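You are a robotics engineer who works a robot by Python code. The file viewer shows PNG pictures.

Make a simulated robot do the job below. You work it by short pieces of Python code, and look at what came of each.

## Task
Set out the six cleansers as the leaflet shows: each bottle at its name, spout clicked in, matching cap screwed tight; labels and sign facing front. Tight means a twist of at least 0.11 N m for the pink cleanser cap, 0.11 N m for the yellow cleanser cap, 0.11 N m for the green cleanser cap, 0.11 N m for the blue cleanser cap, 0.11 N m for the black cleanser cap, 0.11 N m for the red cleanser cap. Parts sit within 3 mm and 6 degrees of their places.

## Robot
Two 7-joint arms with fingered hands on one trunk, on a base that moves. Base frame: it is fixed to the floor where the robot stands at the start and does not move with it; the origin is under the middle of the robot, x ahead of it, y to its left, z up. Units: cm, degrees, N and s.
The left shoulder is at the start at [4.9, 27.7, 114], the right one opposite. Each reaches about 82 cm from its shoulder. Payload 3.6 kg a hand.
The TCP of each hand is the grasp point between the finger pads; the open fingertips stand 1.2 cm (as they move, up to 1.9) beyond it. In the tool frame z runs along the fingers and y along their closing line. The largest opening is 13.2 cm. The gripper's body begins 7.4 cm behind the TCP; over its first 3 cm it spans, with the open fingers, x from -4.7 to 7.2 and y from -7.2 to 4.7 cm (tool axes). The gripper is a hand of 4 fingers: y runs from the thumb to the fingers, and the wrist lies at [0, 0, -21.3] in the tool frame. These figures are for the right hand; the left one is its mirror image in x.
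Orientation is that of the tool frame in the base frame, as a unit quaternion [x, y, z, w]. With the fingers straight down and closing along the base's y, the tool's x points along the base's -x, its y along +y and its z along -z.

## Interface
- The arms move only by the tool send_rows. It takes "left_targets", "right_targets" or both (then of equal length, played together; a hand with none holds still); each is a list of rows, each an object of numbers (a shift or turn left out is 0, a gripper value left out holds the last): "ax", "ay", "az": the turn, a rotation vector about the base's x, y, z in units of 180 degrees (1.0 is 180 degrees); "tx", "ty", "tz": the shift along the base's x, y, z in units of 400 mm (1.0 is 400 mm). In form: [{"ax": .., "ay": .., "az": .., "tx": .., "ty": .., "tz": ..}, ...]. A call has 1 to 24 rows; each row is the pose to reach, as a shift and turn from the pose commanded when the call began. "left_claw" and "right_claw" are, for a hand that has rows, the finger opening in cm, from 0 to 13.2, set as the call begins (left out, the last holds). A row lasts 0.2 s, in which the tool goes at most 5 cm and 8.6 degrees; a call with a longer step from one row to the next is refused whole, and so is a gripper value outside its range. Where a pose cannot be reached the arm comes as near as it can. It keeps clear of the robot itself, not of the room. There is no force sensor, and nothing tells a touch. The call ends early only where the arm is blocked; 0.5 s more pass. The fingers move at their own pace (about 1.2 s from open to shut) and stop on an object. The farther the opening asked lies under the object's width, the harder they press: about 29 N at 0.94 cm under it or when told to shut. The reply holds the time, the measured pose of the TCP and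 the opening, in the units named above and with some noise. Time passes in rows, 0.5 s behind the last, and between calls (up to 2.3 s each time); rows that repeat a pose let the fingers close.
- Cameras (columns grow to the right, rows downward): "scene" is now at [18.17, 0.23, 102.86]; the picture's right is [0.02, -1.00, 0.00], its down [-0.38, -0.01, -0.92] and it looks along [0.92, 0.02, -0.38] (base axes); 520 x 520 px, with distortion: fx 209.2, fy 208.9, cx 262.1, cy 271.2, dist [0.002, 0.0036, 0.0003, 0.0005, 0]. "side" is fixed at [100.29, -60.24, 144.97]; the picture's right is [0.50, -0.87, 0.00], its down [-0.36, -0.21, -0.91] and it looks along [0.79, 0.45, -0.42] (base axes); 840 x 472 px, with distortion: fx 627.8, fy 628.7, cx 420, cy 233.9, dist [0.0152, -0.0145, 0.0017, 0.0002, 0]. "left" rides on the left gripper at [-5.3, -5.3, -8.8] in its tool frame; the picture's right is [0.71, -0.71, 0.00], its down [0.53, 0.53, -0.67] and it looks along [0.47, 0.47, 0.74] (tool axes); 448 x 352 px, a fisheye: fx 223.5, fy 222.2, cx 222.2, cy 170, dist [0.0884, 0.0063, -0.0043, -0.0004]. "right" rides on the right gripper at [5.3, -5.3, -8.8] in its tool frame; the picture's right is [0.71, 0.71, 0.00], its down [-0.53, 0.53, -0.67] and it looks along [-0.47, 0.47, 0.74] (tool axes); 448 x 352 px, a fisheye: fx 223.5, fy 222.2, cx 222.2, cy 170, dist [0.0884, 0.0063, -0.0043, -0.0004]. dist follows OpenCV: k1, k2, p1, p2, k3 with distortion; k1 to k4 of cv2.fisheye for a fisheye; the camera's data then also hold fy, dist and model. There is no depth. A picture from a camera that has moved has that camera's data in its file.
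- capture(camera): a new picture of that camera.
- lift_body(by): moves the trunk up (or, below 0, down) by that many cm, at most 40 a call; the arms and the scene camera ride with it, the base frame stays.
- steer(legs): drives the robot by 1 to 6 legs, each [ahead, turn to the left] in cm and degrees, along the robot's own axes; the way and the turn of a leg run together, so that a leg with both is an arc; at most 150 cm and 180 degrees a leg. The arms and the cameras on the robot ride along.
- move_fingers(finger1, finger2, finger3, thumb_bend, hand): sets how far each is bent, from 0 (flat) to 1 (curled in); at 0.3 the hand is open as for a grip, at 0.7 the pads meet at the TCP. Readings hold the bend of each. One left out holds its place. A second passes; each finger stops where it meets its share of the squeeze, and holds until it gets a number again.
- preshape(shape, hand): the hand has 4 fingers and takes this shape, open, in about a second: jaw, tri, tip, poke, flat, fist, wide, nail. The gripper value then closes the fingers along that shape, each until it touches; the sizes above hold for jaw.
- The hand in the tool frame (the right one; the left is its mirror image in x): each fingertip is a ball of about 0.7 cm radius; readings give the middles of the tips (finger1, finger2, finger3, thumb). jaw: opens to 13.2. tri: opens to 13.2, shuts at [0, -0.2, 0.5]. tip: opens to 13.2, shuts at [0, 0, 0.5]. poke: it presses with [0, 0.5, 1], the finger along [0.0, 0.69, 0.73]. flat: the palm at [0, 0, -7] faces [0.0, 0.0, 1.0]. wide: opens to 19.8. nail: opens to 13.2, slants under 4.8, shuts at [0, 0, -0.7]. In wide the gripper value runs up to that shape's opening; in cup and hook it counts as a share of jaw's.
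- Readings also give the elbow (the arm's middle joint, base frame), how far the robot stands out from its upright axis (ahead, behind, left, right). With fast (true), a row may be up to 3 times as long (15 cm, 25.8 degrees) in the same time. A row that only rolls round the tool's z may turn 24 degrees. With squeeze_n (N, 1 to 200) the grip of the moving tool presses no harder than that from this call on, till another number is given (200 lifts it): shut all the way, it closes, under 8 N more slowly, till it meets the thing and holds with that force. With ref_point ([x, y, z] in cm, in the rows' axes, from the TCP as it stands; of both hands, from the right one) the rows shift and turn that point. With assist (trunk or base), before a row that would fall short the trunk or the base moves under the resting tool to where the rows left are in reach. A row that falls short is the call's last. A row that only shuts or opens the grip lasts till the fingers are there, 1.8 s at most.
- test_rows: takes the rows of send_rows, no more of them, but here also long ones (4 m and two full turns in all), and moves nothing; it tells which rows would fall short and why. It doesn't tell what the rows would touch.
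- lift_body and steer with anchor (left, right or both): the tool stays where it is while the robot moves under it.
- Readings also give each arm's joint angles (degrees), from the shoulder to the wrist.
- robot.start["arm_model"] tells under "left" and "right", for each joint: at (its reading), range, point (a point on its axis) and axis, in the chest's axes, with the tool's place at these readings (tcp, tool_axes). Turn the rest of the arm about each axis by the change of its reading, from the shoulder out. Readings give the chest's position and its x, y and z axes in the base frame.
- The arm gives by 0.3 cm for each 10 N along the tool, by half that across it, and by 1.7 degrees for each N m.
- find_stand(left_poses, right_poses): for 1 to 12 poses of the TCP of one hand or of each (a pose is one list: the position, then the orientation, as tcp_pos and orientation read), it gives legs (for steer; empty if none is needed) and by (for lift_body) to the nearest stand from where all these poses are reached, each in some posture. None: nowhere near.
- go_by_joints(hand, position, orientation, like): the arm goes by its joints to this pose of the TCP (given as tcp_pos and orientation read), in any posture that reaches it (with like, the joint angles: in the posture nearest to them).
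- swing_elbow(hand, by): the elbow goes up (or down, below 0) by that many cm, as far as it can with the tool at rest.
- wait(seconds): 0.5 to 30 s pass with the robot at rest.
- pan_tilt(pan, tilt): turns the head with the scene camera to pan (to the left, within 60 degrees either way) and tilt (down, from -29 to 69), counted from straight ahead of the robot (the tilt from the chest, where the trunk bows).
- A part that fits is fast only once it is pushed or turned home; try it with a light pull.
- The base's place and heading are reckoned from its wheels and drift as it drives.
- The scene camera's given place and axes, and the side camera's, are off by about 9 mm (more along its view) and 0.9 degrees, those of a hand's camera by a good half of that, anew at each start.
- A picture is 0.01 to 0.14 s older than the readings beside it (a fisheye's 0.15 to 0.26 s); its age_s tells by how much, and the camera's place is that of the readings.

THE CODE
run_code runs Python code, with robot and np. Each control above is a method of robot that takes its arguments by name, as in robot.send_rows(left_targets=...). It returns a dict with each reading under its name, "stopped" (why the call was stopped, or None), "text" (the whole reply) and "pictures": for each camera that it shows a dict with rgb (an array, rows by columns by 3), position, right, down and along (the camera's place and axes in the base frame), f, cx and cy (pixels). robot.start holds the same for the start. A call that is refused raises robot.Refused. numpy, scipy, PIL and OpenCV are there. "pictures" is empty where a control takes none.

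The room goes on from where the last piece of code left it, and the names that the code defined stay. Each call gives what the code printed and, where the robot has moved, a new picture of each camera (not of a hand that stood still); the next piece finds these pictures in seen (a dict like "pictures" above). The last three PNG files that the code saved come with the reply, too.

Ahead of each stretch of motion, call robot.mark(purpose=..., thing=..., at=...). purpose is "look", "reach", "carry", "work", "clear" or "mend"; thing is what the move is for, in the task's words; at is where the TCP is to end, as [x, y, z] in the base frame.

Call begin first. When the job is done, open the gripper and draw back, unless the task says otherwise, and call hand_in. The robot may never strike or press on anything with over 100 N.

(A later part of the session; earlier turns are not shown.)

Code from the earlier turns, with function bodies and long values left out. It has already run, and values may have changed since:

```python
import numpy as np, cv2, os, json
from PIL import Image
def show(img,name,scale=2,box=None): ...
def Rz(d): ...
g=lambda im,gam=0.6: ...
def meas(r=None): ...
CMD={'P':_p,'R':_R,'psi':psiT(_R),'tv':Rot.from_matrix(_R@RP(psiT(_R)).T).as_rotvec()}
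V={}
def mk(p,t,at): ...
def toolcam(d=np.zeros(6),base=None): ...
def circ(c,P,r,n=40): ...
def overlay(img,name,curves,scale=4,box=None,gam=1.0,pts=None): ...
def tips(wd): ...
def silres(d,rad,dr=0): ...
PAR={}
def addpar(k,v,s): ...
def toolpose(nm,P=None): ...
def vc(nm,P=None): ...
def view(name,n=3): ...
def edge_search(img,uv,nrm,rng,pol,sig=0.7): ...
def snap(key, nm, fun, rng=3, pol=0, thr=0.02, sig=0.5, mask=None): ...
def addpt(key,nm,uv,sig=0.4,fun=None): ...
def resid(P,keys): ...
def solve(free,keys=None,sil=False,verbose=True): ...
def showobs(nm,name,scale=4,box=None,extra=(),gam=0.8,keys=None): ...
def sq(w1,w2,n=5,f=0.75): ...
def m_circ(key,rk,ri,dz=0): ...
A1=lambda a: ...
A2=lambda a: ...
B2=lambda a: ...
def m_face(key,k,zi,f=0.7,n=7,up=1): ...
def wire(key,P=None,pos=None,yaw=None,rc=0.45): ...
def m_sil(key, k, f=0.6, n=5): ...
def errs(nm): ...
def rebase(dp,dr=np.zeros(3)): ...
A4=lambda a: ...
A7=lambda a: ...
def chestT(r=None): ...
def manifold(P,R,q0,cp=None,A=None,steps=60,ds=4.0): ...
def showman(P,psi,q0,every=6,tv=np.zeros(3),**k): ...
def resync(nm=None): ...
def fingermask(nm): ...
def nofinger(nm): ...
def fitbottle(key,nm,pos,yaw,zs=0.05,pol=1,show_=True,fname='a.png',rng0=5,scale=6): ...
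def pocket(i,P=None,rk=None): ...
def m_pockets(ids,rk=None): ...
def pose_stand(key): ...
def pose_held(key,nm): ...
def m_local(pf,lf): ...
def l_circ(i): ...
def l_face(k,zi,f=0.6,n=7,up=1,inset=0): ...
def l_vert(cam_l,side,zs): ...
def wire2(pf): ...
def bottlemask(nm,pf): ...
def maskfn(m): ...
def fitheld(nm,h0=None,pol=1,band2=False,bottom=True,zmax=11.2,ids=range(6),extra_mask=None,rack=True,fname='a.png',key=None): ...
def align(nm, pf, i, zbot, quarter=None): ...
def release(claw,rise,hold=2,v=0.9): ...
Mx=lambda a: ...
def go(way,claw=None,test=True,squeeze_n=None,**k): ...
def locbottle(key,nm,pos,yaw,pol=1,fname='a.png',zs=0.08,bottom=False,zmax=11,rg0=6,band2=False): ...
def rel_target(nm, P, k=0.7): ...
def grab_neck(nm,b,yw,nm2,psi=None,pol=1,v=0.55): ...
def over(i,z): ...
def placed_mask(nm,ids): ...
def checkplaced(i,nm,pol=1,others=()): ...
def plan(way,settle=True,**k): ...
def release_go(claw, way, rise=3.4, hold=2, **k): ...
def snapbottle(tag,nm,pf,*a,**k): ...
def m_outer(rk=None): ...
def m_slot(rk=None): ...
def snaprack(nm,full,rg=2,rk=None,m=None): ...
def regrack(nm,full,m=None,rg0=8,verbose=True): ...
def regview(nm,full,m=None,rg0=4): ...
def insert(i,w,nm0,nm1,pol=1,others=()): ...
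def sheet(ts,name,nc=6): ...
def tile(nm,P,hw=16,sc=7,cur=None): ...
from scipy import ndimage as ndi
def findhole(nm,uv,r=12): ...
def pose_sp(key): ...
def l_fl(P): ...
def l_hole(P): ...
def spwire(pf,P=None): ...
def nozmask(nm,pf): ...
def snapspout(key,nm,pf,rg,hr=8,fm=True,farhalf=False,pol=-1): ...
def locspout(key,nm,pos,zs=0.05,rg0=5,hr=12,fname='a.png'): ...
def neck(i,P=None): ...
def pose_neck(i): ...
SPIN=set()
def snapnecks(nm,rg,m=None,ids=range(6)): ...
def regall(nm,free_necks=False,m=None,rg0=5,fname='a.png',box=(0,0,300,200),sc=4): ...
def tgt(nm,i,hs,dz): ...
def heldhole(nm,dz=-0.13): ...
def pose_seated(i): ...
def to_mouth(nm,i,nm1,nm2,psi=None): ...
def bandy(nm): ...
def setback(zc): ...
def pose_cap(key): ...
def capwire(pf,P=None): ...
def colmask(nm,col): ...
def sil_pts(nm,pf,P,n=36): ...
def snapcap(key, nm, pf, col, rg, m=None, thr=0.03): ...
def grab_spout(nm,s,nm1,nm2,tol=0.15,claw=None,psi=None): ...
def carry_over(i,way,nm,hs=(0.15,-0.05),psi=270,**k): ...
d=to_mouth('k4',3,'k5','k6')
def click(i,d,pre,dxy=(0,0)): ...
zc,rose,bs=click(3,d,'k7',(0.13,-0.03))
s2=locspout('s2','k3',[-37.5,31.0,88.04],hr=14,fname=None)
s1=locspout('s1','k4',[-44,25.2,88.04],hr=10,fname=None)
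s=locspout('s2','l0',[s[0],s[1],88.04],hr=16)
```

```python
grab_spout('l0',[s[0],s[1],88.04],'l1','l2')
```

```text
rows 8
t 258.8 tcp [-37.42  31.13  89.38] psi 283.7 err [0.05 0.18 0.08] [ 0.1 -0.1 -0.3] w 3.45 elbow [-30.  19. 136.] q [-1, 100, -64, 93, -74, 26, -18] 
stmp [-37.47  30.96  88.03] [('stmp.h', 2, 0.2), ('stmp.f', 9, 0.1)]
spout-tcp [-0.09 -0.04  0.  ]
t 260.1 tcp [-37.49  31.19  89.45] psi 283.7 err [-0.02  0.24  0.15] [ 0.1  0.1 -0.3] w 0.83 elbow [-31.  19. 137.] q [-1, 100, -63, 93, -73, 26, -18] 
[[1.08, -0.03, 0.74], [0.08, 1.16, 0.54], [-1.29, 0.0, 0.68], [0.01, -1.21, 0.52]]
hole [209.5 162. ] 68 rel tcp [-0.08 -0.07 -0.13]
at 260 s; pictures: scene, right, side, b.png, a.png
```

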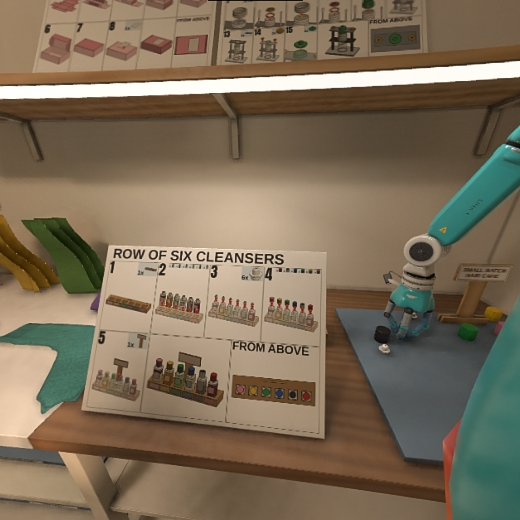

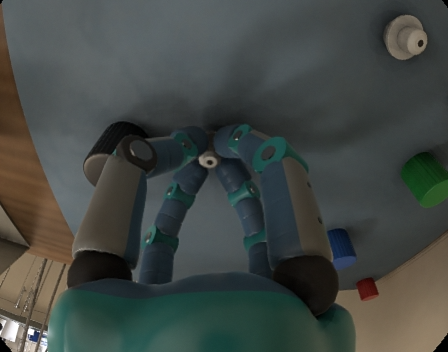

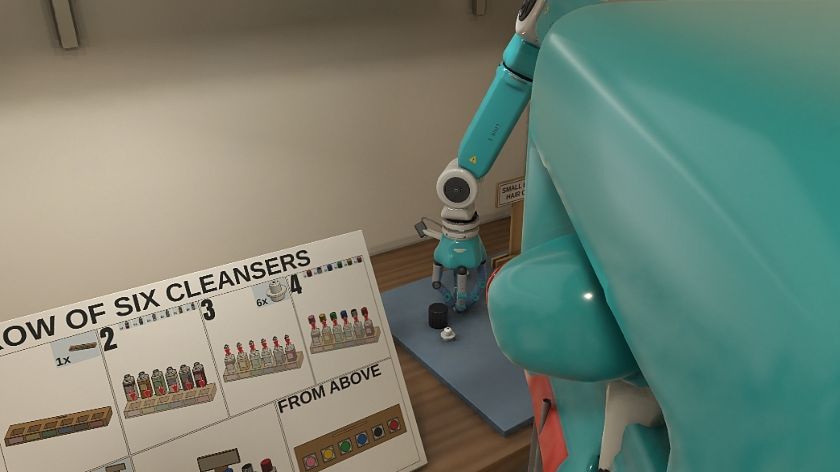

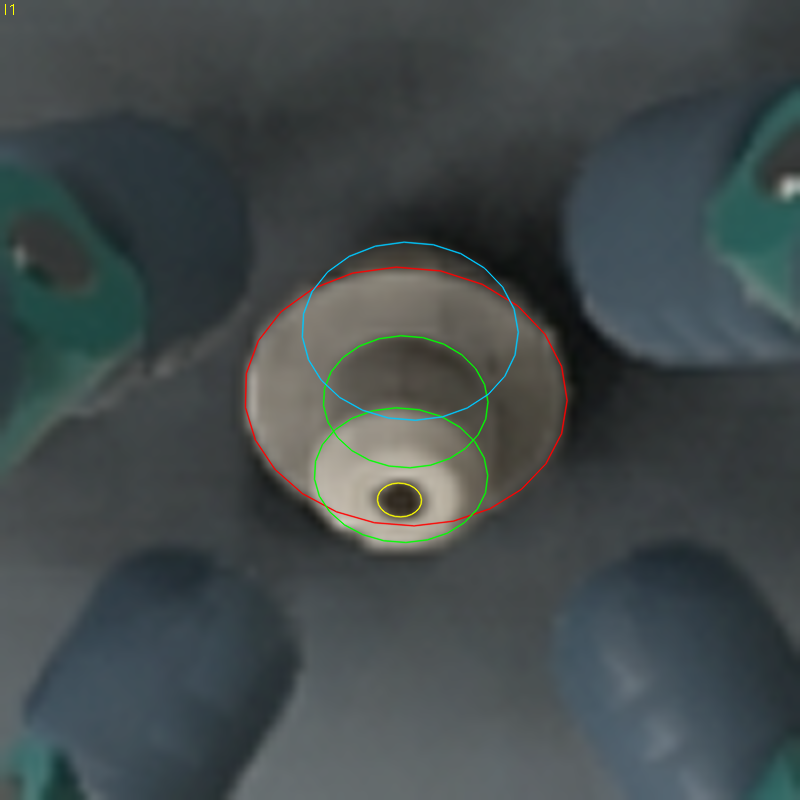

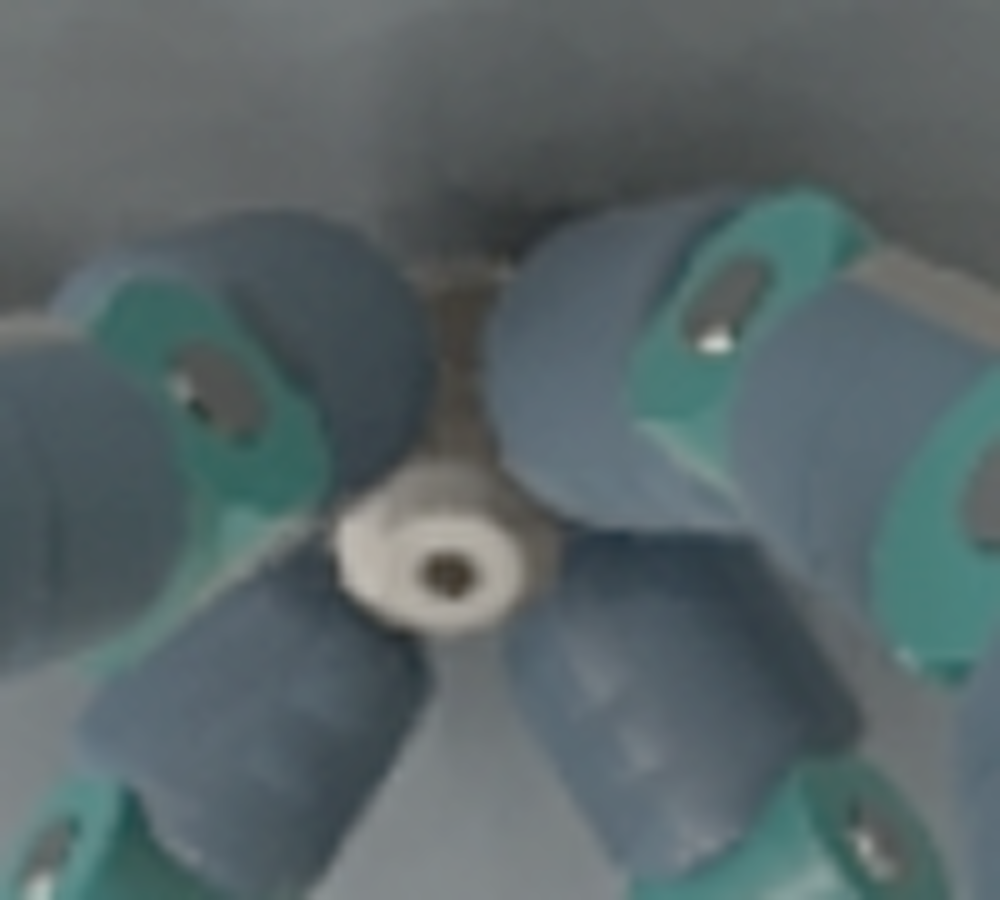

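```python
P=CMD['P']; p=neck(2); mk('carry','spout',(p[0],p[1],100.3))
carry_over(2,[(P[0],P[1],P[2]+2,284),(P[0]-1,P[1],95,282),(-47,31.2,102,276),(-58,31.2,104.4,271),(-72,31.1,104.2,270)],'l3',hs=(0.05,-0.1),v=3.3,vs=0.6)
d=to_mouth('l3',2,'l4','l5')
```

```text
rows 21
t 264.8 tcp [-79.33  31.47 103.08] psi 270.0 err [-0.05  0.29 -0.12] [ 0.3  0.1 -0. ] w 0.76 elbow [-51.  24. 127.] q [50, 62, -50, 82, -103, 86, 36] 
l3 view [ 0.13 -0.15 -0.09 -0.05  0.02 -0.08] [('outer', 22, 0.2), ('slot', 12, 0.1), ('n0', 23, 0.3), ('n1', 8, 0.1), ('n2', 15, 0.4)]
[[-0.06, -0.01, 0.02], [-0.03, -0.0, 0.01], [0.02, -0.01, 0.0], [0.0, 0.0, 0.0], [0.0, 0.0, 0.0], [0.0, 0.0, 0.0]]
neck-tcp [-0.05  0.02 -4.24]
hole [209.3 161.1] 112 rel tcp [-0.1   0.02 -0.13]
rows 6
t 266.3 tcp [-79.09  31.46 101.26] psi 270.0 err [ 0.13  0.27 -0.12] [ 0.3  0.1 -0. ] w 0.65 elbow [-51.  24. 126.] q [48, 61, -51, 81, -104, 84, 36] 
l4 view [ 0.13 -0.25  0.05  0.01  0.06 -0.15] [('outer', 22, 0.2), ('slot', 12, 0.2), ('n0', 24, 0.3), ('n2', 6, 0.2)]
hole [209.5 161. ] 104 rel tcp [-0.09  0.03 -0.13]
neck-plug [-0.02  0.   -2.54]
at 266 s; pictures: scene, right, side, b.png, a.png
```

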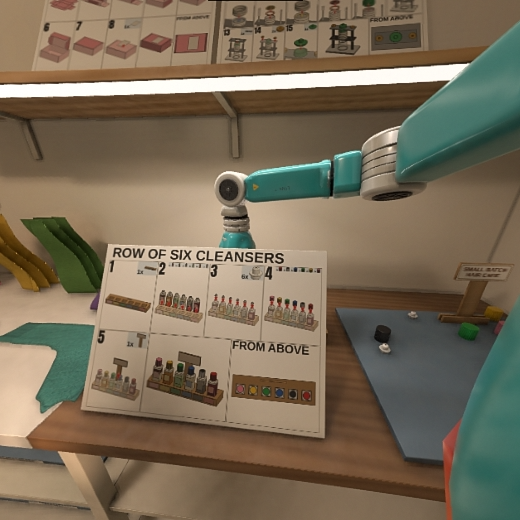

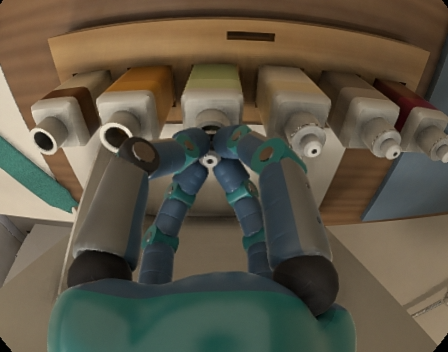

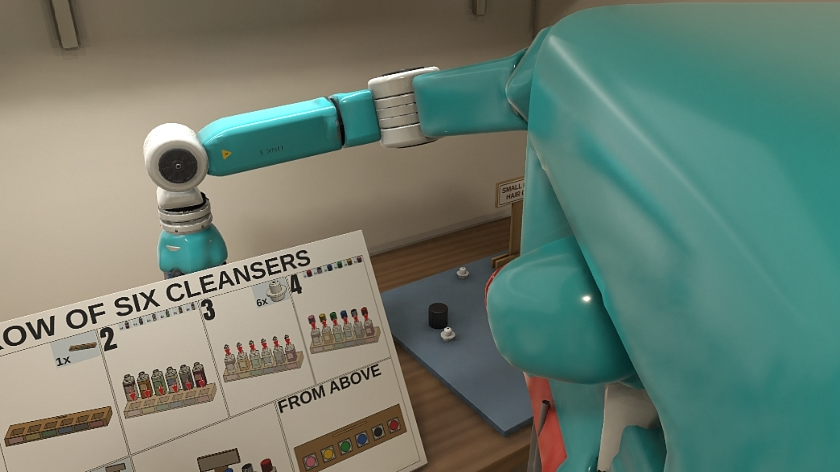

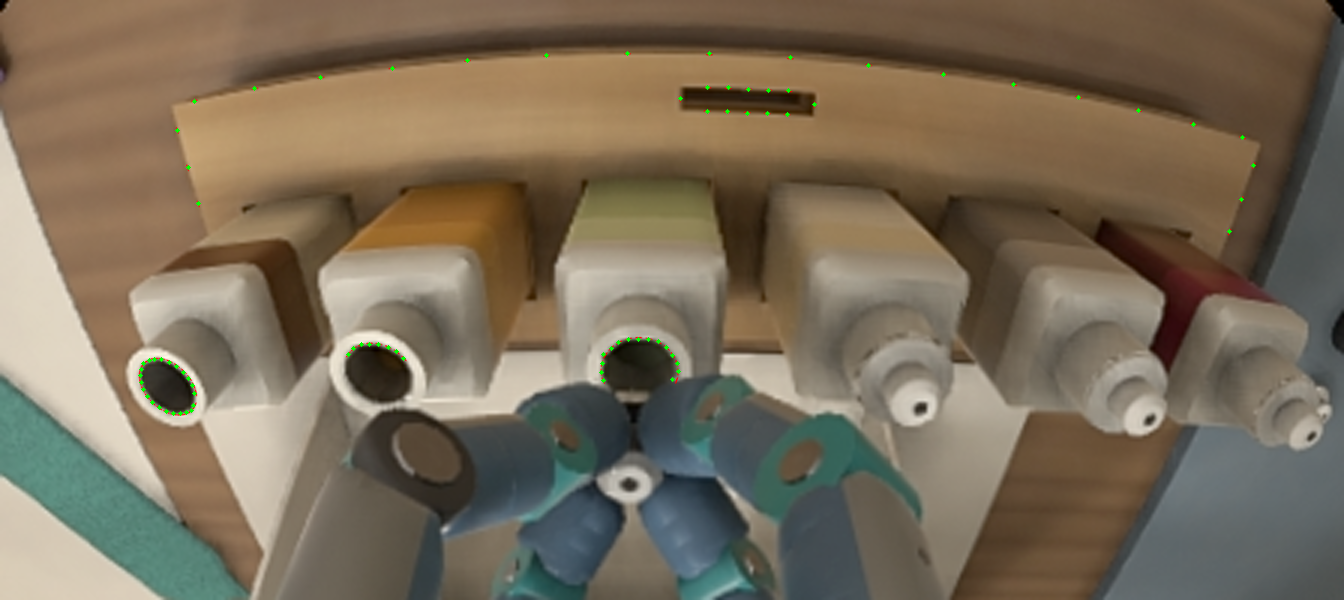

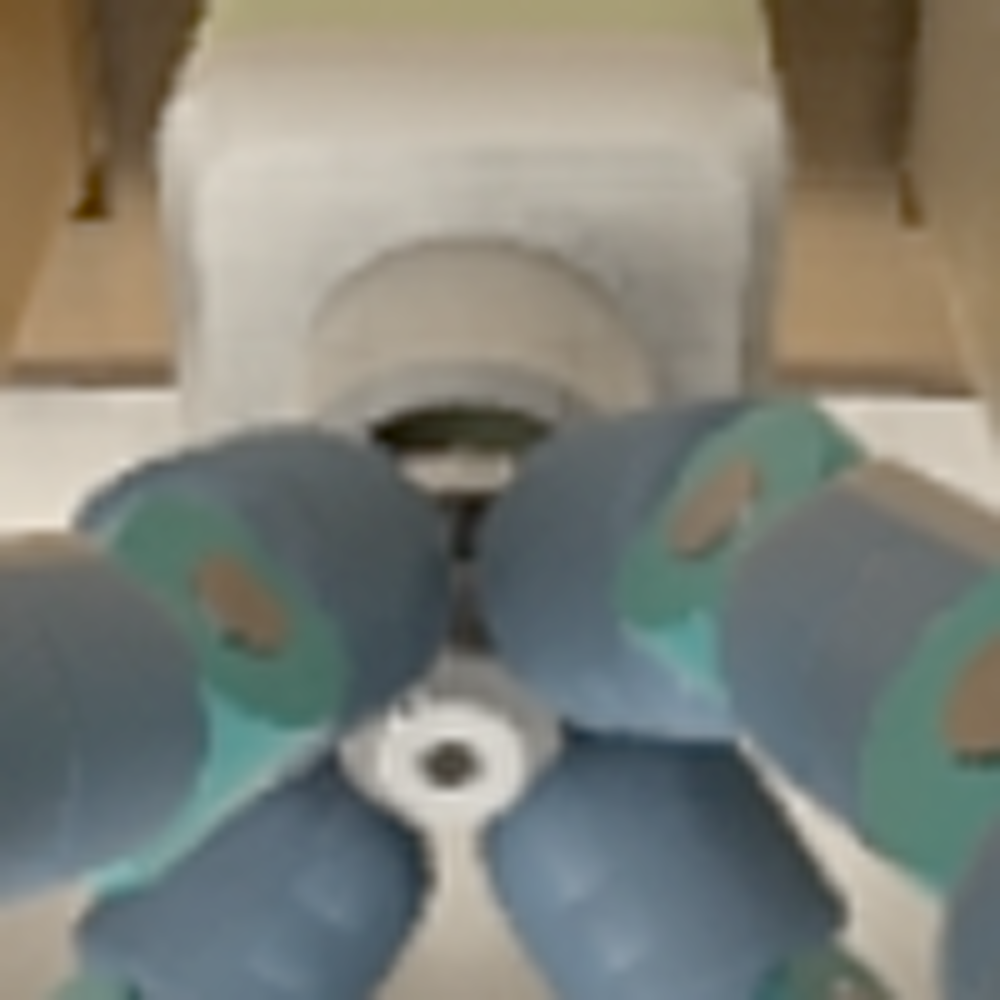

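```python
zc,rose,bs=click(2,d,'l7',(0,0))
```

```text
rows 7
t 268.1 tcp [-79.21  31.45 100.45] psi 270.1 err [0.02 0.27 0.29] [0.6 0.2 0.1] w 0.65 elbow [-51.  24. 126.] q [48, 60, -51, 80, -105, 84, 35] 
l7a view [ 0.08 -0.14 -0.04 -0.04  0.06 -0.09] [('outer', 22, 0.2), ('slot', 12, 0.1), ('n0', 24, 0.4), ('n2', 1, 0.4)]
hole [209.4 161.3] 91 rel tcp [-0.1   0.01 -0.13]
neck-tcp [-0.04 -0.02 -1.65] band 94.5657596418076
rows 3
t 268.8 tcp [-79.21  31.46 100.43] psi 270.1 err [0.02 0.28 0.82] [0.6 0.2 0.1] w 0.66 elbow [-51.  24. 126.] q [48, 60, -51, 80, -105, 84, 35] 
l7b view [ 0.13 -0.18 -0.1  -0.02  0.03 -0.09] [('outer', 22, 0.2), ('slot', 12, 0.2), ('n0', 24, 0.4)]
hole [209.5 161.4] 87 rel tcp [-0.1   0.   -0.13]
neck-tcp [-0.04 -0.07 -1.62] band 102.035305662592
rows 6
t 270.1 tcp [-79.31  31.56 101.  ] psi 270.1 err [-0.08  0.38 -0.23] [0.3 0.  0.1] w 0.65 elbow [-51.  24. 126.] q [48, 61, -51, 81, -104, 84, 36] 
l7c view [ 0.11 -0.28 -0.22 -0.03 -0.01 -0.09] [('outer', 22, 0.2), ('slot', 12, 0.2), ('n0', 24, 0.4), ('n2', 2, 0.2)]
hole [209.4 161.3] 91 rel tcp [-0.1   0.01 -0.13]
neck-tcp [-0.07  0.03 -1.98] band 94.56597265114246 rose 0.36152793341197764 band shift -7.469333011449535
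at 270 s; pictures: scene, side, a.png, b.png
```

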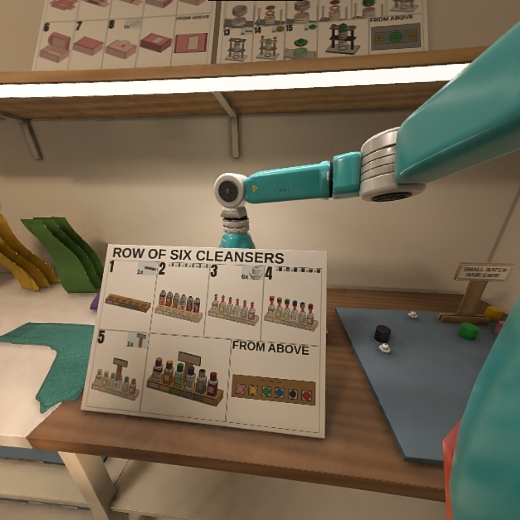

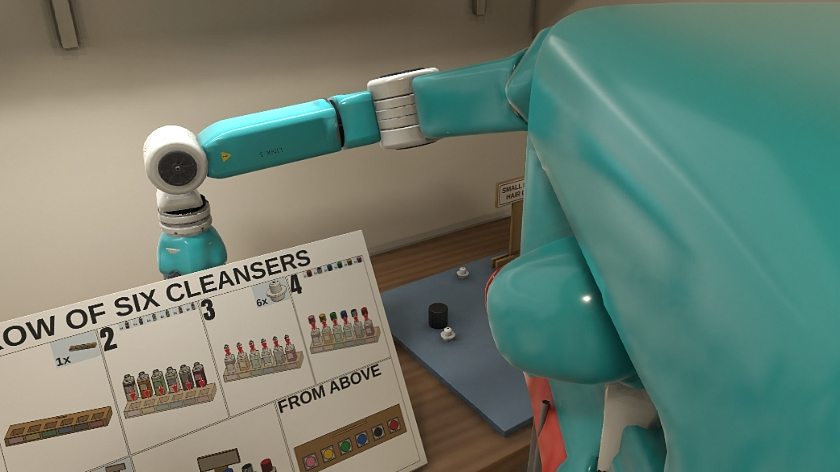

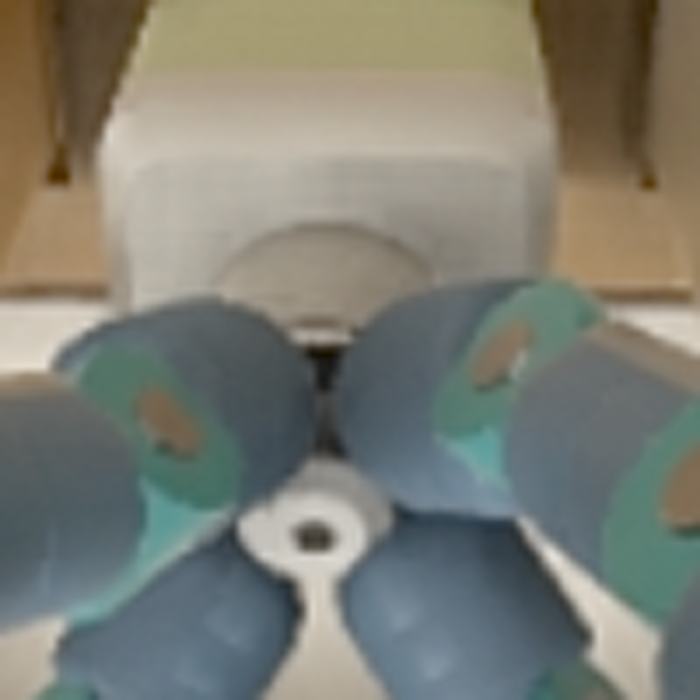

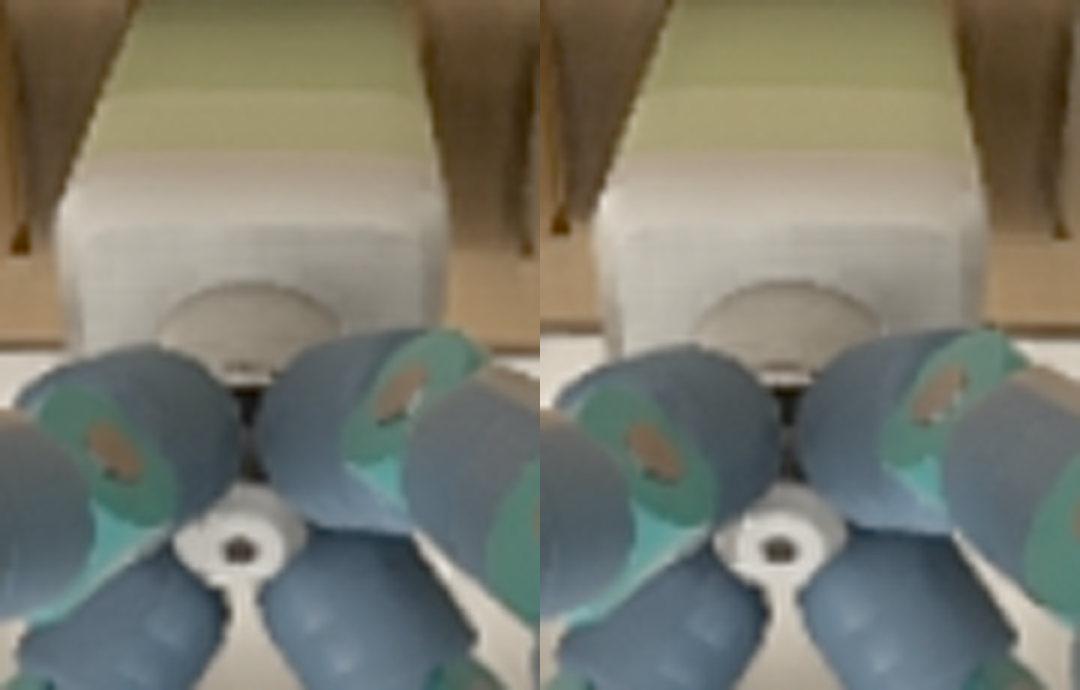

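```python
setback(zc); SPIN.add(2)
s=s1; mk('reach','spout',(s[0],s[1],89.3))
release_go(3.3,[(-68,31.2,103.4,268),(-54,30,102.5,262),(s[0]-2,s[1]+1,96,255),(s[0],s[1],92.6,253.5)],v=3.2,rise=2.8)
view('m0'); s=locspout('s1','m0',[s[0],s[1],88.04],hr=16)
addpar('cblack',[-42.6,29.6,90.25],[1,1,.03])
for rg in (10,4,2): snapcap('black','m0',pose_cap('cblack'),'black',rg); solve(['cblack'],[('m0','black.s')],verbose=False)
print(PAR['cblack'],PAR['cblack']-s)
```

```text
rows 2
t 270.9 tcp [-79.17  31.43 100.52] psi 270.1 err [0.06 0.25 0.01] [0.3 0.1 0.1] w 0.65 elbow [-51.  24. 126.] q [48, 61, -51, 80, -105, 84, 36] 
rows 20
t 275.9 tcp [-43.98  25.16  92.65] psi 253.5 err [0.   0.21 0.05] [ 0.2 -0.   0. ] w 3.4 elbow [-31.  19. 139.] q [-4, 105, -56, 114, -101, 30, 48] 
s1 [-43.73  25.16  88.03] [('s1.h', 2, 0.6), ('s1.f', 7, 0.2)]
[-42.6   29.47  90.23] [1.13 4.31 2.2 ]
at 276 s; pictures: scene, right, side, a.png
```

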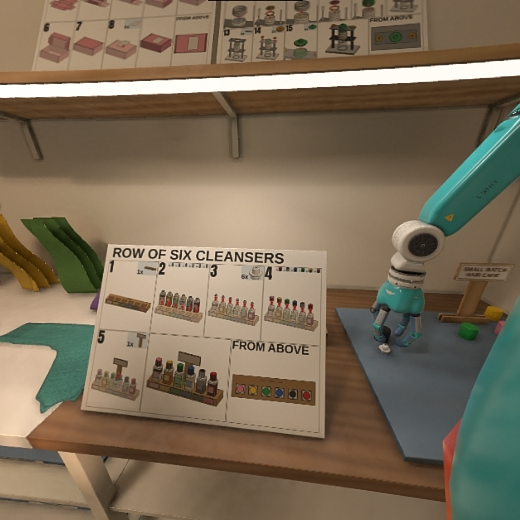

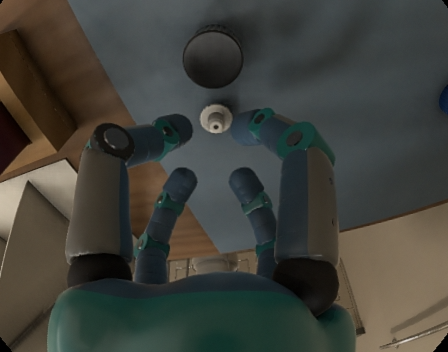

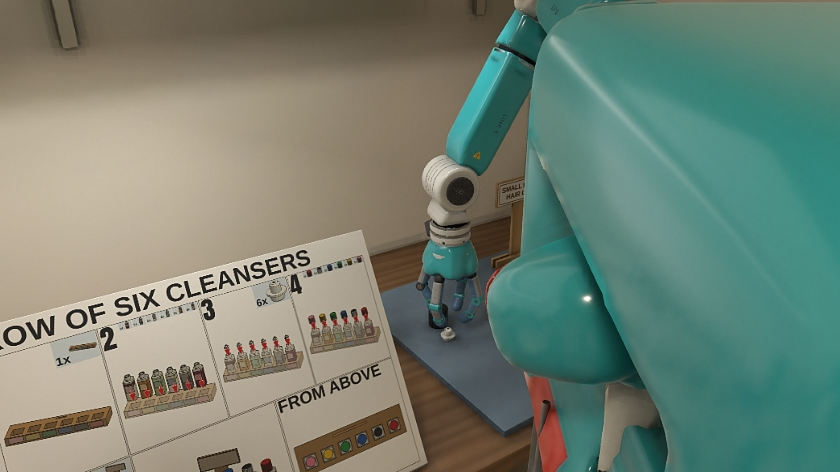

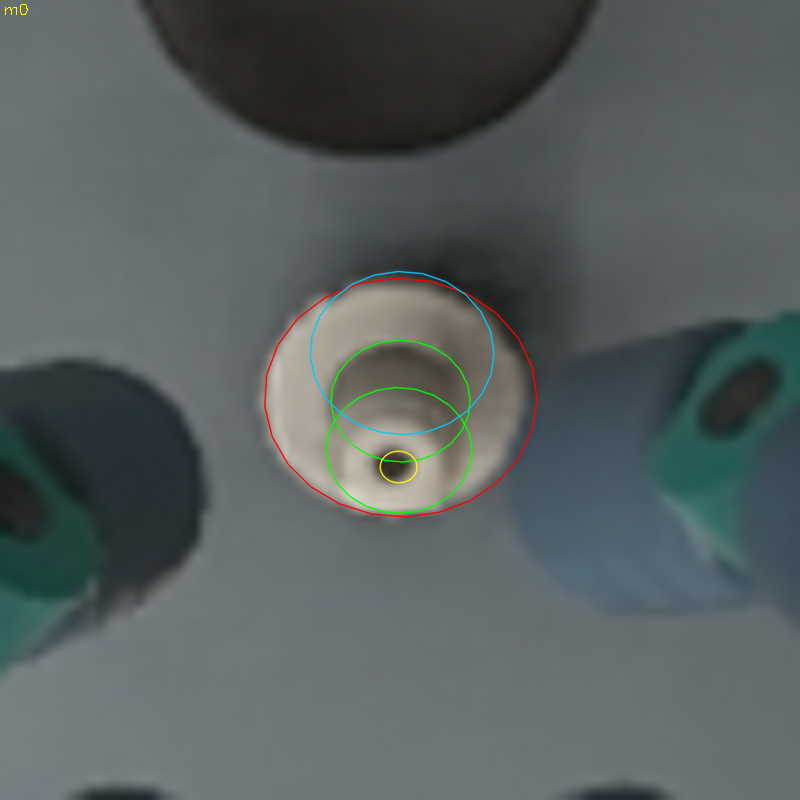

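```python
grab_spout('m0',[s[0]-0.03,s[1]-0.05,88.04],'m1','m2',psi=255)
```

```text
rows 8
t 277.6 tcp [-43.77  25.34  89.32] psi 255.0 err [-0.04  0.26 -0.1 ] [ 0.2 -0.   0. ] w 3.4 elbow [-31.  19. 136.] q [-4, 99, -56, 109, -105, 31, 47] 
stmp [-44.26  24.94  88.02] [('stmp.h', 2, 0.1), ('stmp.f', 9, 0.2)]
spout-tcp [-0.36 -0.03 -0.08]
t 278.3 tcp [-44.03  25.19  89.34] psi 255.0 err [0.1  0.14 0.  ] [ 0.2 -0.   0. ] w 3.4 elbow [-31.  19. 135.] q [-3, 99, -56, 109, -105, 32, 48] 
t 279.8 tcp [-44.11  25.12  89.42] psi 255.0 err [0.02 0.08 0.08] [ 0.2 -0.1  0. ] w 0.66 elbow [-31.  19. 136.] q [-3, 99, -56, 109, -105, 32, 47] 
[[1.25, 0.04, 0.61], [0.08, 1.5, 0.56], [-1.11, -0.01, 0.67], [-0.03, -0.85, 0.43]]
hole [215.  162.5] 60 rel tcp [ 0.18 -0.13 -0.13]
at 280 s; pictures: scene, right, side, b.png, a.png
```

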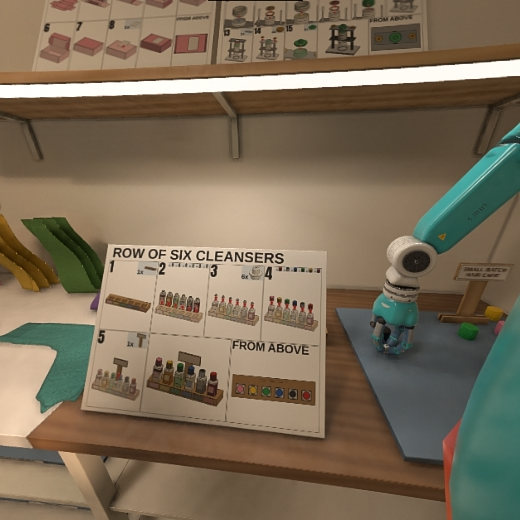

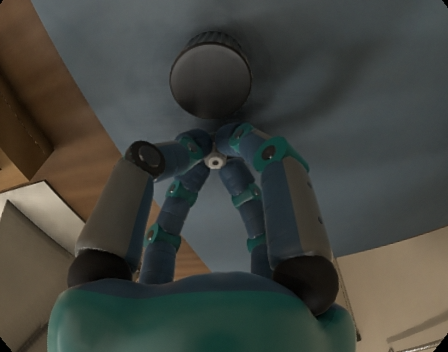

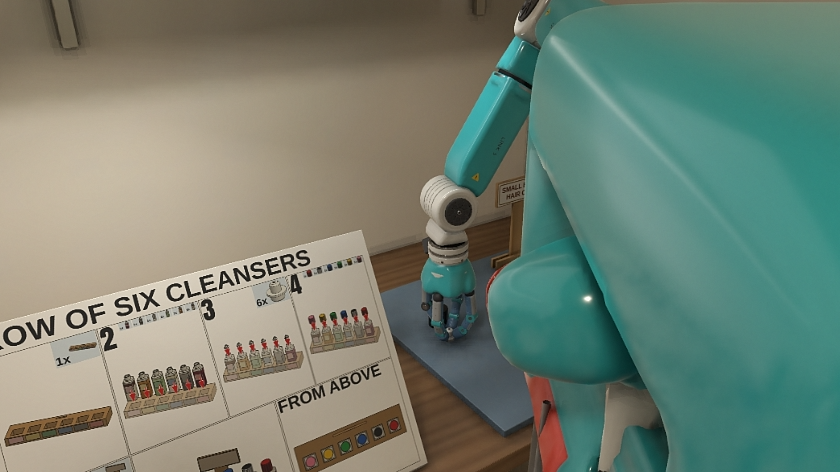

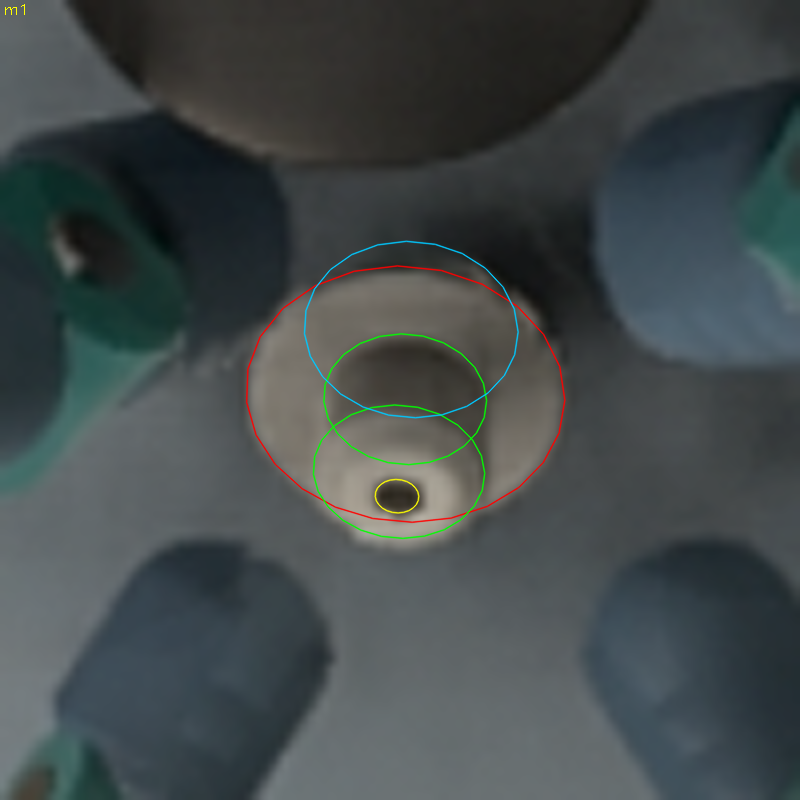

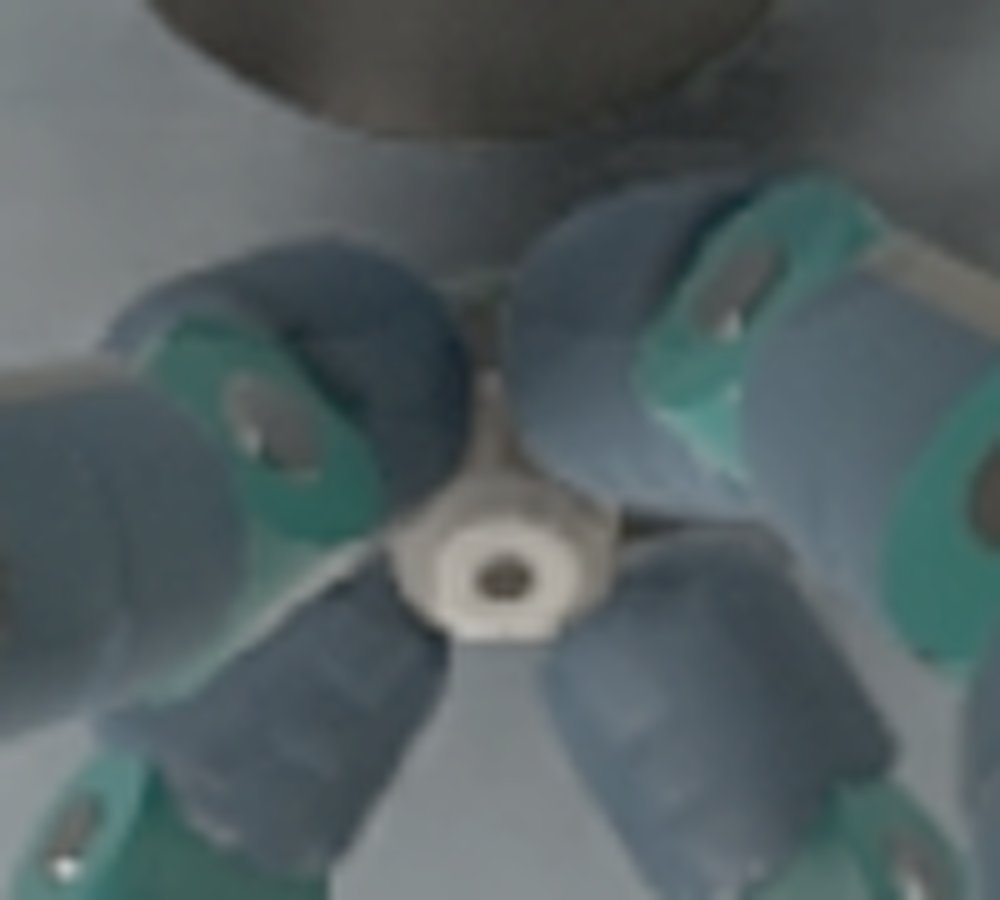

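```python
P=CMD['P']; p=neck(1); mk('carry','spout',(p[0],p[1],100.3))
carry_over(1,[(P[0],P[1],P[2]+2.5,255),(P[0]-0.7,P[1]+0.3,95.5,256),(-50,29,102,262),(-59,31,104.4,268),(-76,31.1,104.2,270)],'m3',hs=(0.3,0.0),v=3.4,vs=0.6)
d=to_mouth('m3',1,'m4','m5')
```

```text
rows 21
t 284.5 tcp [-85.71  31.23 102.95] psi 270.1 err [ 0.02  0.09 -0.25] [ 0.1 -0.2  0.1] w 0.68 elbow [-58.  22. 126.] q [57, 50, -51, 67, -107, 88, 33] 
m3 view [ 0.19 -0.11 -0.07 -0.05  0.01 -0.46] [('outer', 19, 0.3), ('slot', 12, 0.1), ('n0', 9, 0.2), ('n1', 18, 0.5)]
[[-0.06, -0.02, 0.02], [-0.01, -0.01, -0.0], [0.0, 0.0, 0.0], [0.0, 0.0, 0.0], [0.0, 0.0, 0.0], [0.0, 0.0, 0.0]]
neck-tcp [ 0.27  0.16 -4.22]
hole [215.6 162.9] 102 rel tcp [ 0.23 -0.11 -0.13]
rows 6
t 285.9 tcp [-85.62  31.57 101.12] psi 270.2 err [ 0.05  0.17 -0.28] [ 0.1 -0.2  0.2] w 0.68 elbow [-58.  22. 126.] q [56, 49, -52, 65, -108, 86, 32] 
m4 view [ 0.12 -0.08  0.1  -0.03  0.   -0.05] [('outer', 18, 0.1), ('slot', 12, 0.1), ('n1', 3, 0.4)]
hole [215.6 162.9] 101 rel tcp [ 0.24 -0.11 -0.13]
neck-plug [ 0.06 -0.1  -2.48]
rows 3
t 286.8 tcp [-85.82  31.56 101.11] psi 270.2 err [-0.2   0.25 -0.06] [ 0.1 -0.2  0.2] w 0.68 elbow [-58.  22. 125.] q [56, 49, -52, 65, -108, 86, 32] 
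m5 view [ 0.05 -0.13  0.07 -0.04 -0.05 -0.11] [('outer', 18, 0.1), ('slot', 12, 0.1), ('n1', 1, 0.5)]
hole [215.6 162.9] 100 rel tcp [ 0.23 -0.11 -0.13]
neck-plug [ 0.03  0.01 -2.25]
at 287 s; pictures: scene, right, side, b.png, a.png
```

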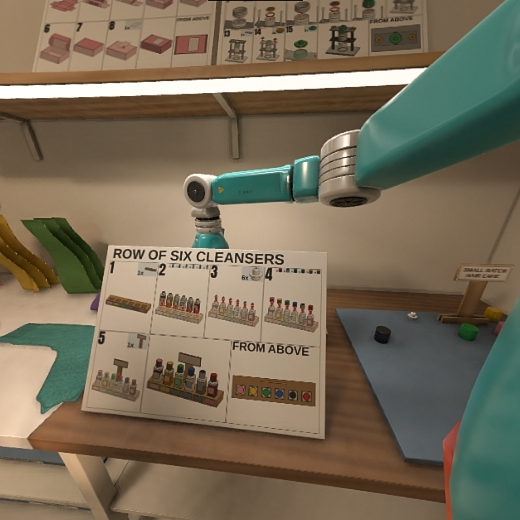

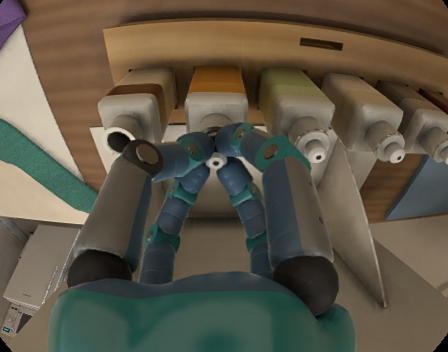

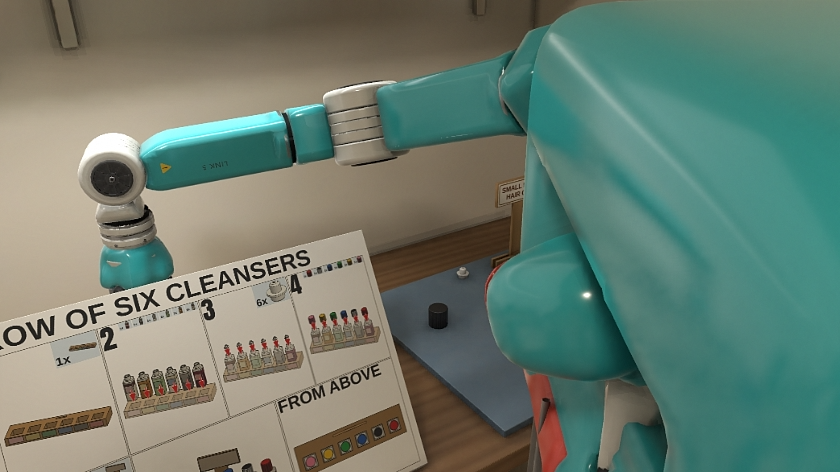

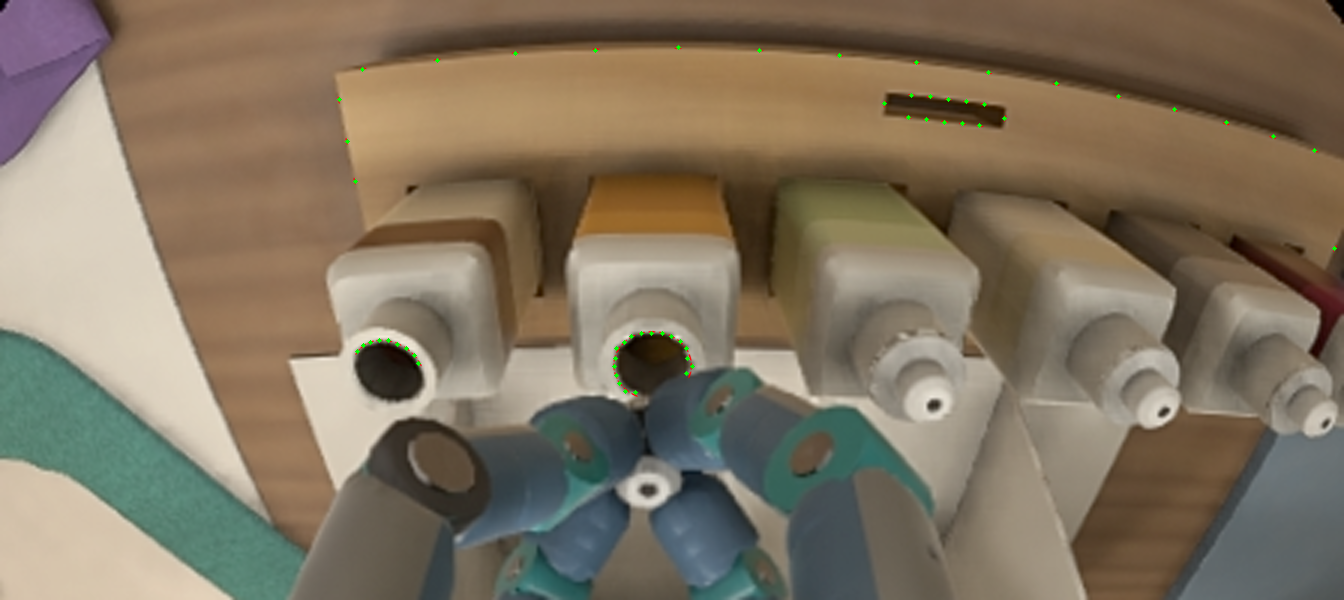

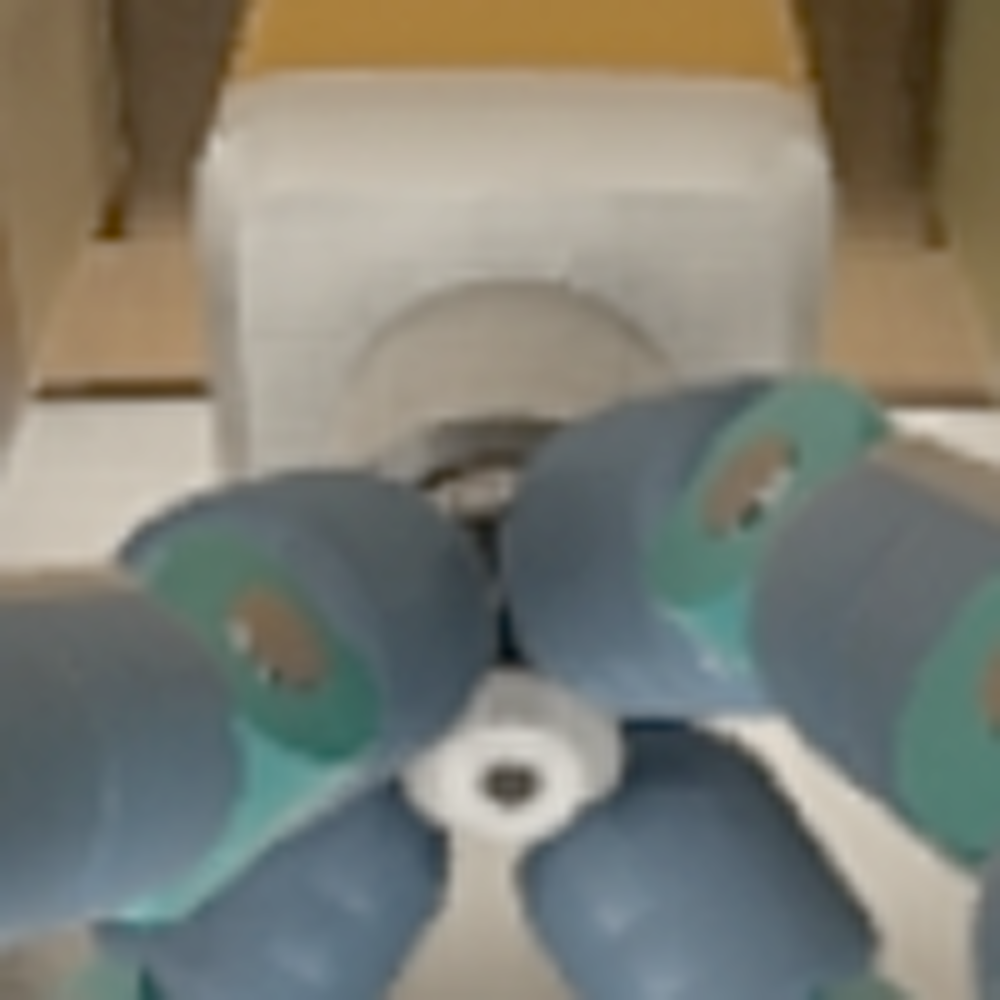

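```python
def bandy(nm):
    im=V[nm]['rgb'].astype(float)[:,206:226,2].mean(1); d=np.diff(ndi.gaussian_filter1d(im,0.7)); j=87+np.argmax(d[87:99]); return j+0.5+0.5*(d[j-1]-d[j+1])/(d[j-1]-2*d[j]+d[j+1])
print([[round(bandy(p+x),1) for x in 'abc'] for p in ('j6','k7','l7')])
zc,rose,bs=click(1,d,'m7',(0.02,0))
```

```text
[[np.float64(95.6), np.float64(95.9), np.float64(95.6)], [np.float64(93.4), np.float64(93.4), np.float64(93.6)], [np.float64(94.6), np.float64(94.7), np.float64(94.6)]]
rows 6
t 288.1 tcp [-85.68  31.55 100.54] psi 270.3 err [-0.07  0.24  0.31] [ 0.3 -0.   0.3] w 0.68 elbow [-59.  22. 125.] q [55, 49, -52, 64, -108, 85, 32] 
m7a view [ 0.12 -0.12 -0.03 -0.01 -0.01 -0.05] [('outer', 18, 0.1), ('slot', 12, 0.1)]
hole [215.3 163. ] 114 rel tcp [ 0.22 -0.12 -0.13]
neck-tcp [ 0.21 -0.08 -1.71] band 95.56047064106811
rows 3
t 288.8 tcp [-85.7   31.59 100.5 ] psi 270.0 err [-0.1   0.28  0.82] [ 0.3  0.1 -0. ] w 0.72 elbow [-59.  22. 125.] q [55, 49, -52, 64, -108, 85, 31] 
m7b view [ 0.01 -0.19  0.03 -0.02 -0.01 -0.04] [('outer', 18, 0.1), ('slot', 12, 0.1)]
hole [215.2 163. ] 109 rel tcp [ 0.21 -0.12 -0.13]
neck-tcp [ 0.2  -0.15 -1.64] band 95.89927382027341
rows 6
t 290.3 tcp [-85.76  31.47 101.25] psi 270.2 err [-0.16  0.16 -0.05] [ 0.  -0.3  0.2] w 0.71 elbow [-58.  22. 126.] q [56, 49, -52, 65, -107, 86, 32] 
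m7c view [ 0.1  -0.18 -0.03 -0.02 -0.01 -0.  ] [('outer', 18, 0.1), ('slot', 12, 0.1)]
hole [215.4 162.9] 104 rel tcp [ 0.23 -0.11 -0.13]
neck-tcp [ 0.25 -0.09 -2.36] band 95.71414939783432 rose 0.7234150267833854 band shift -0.18512442243908822
at 290 s; pictures: scene, side, a.png, b.png
```

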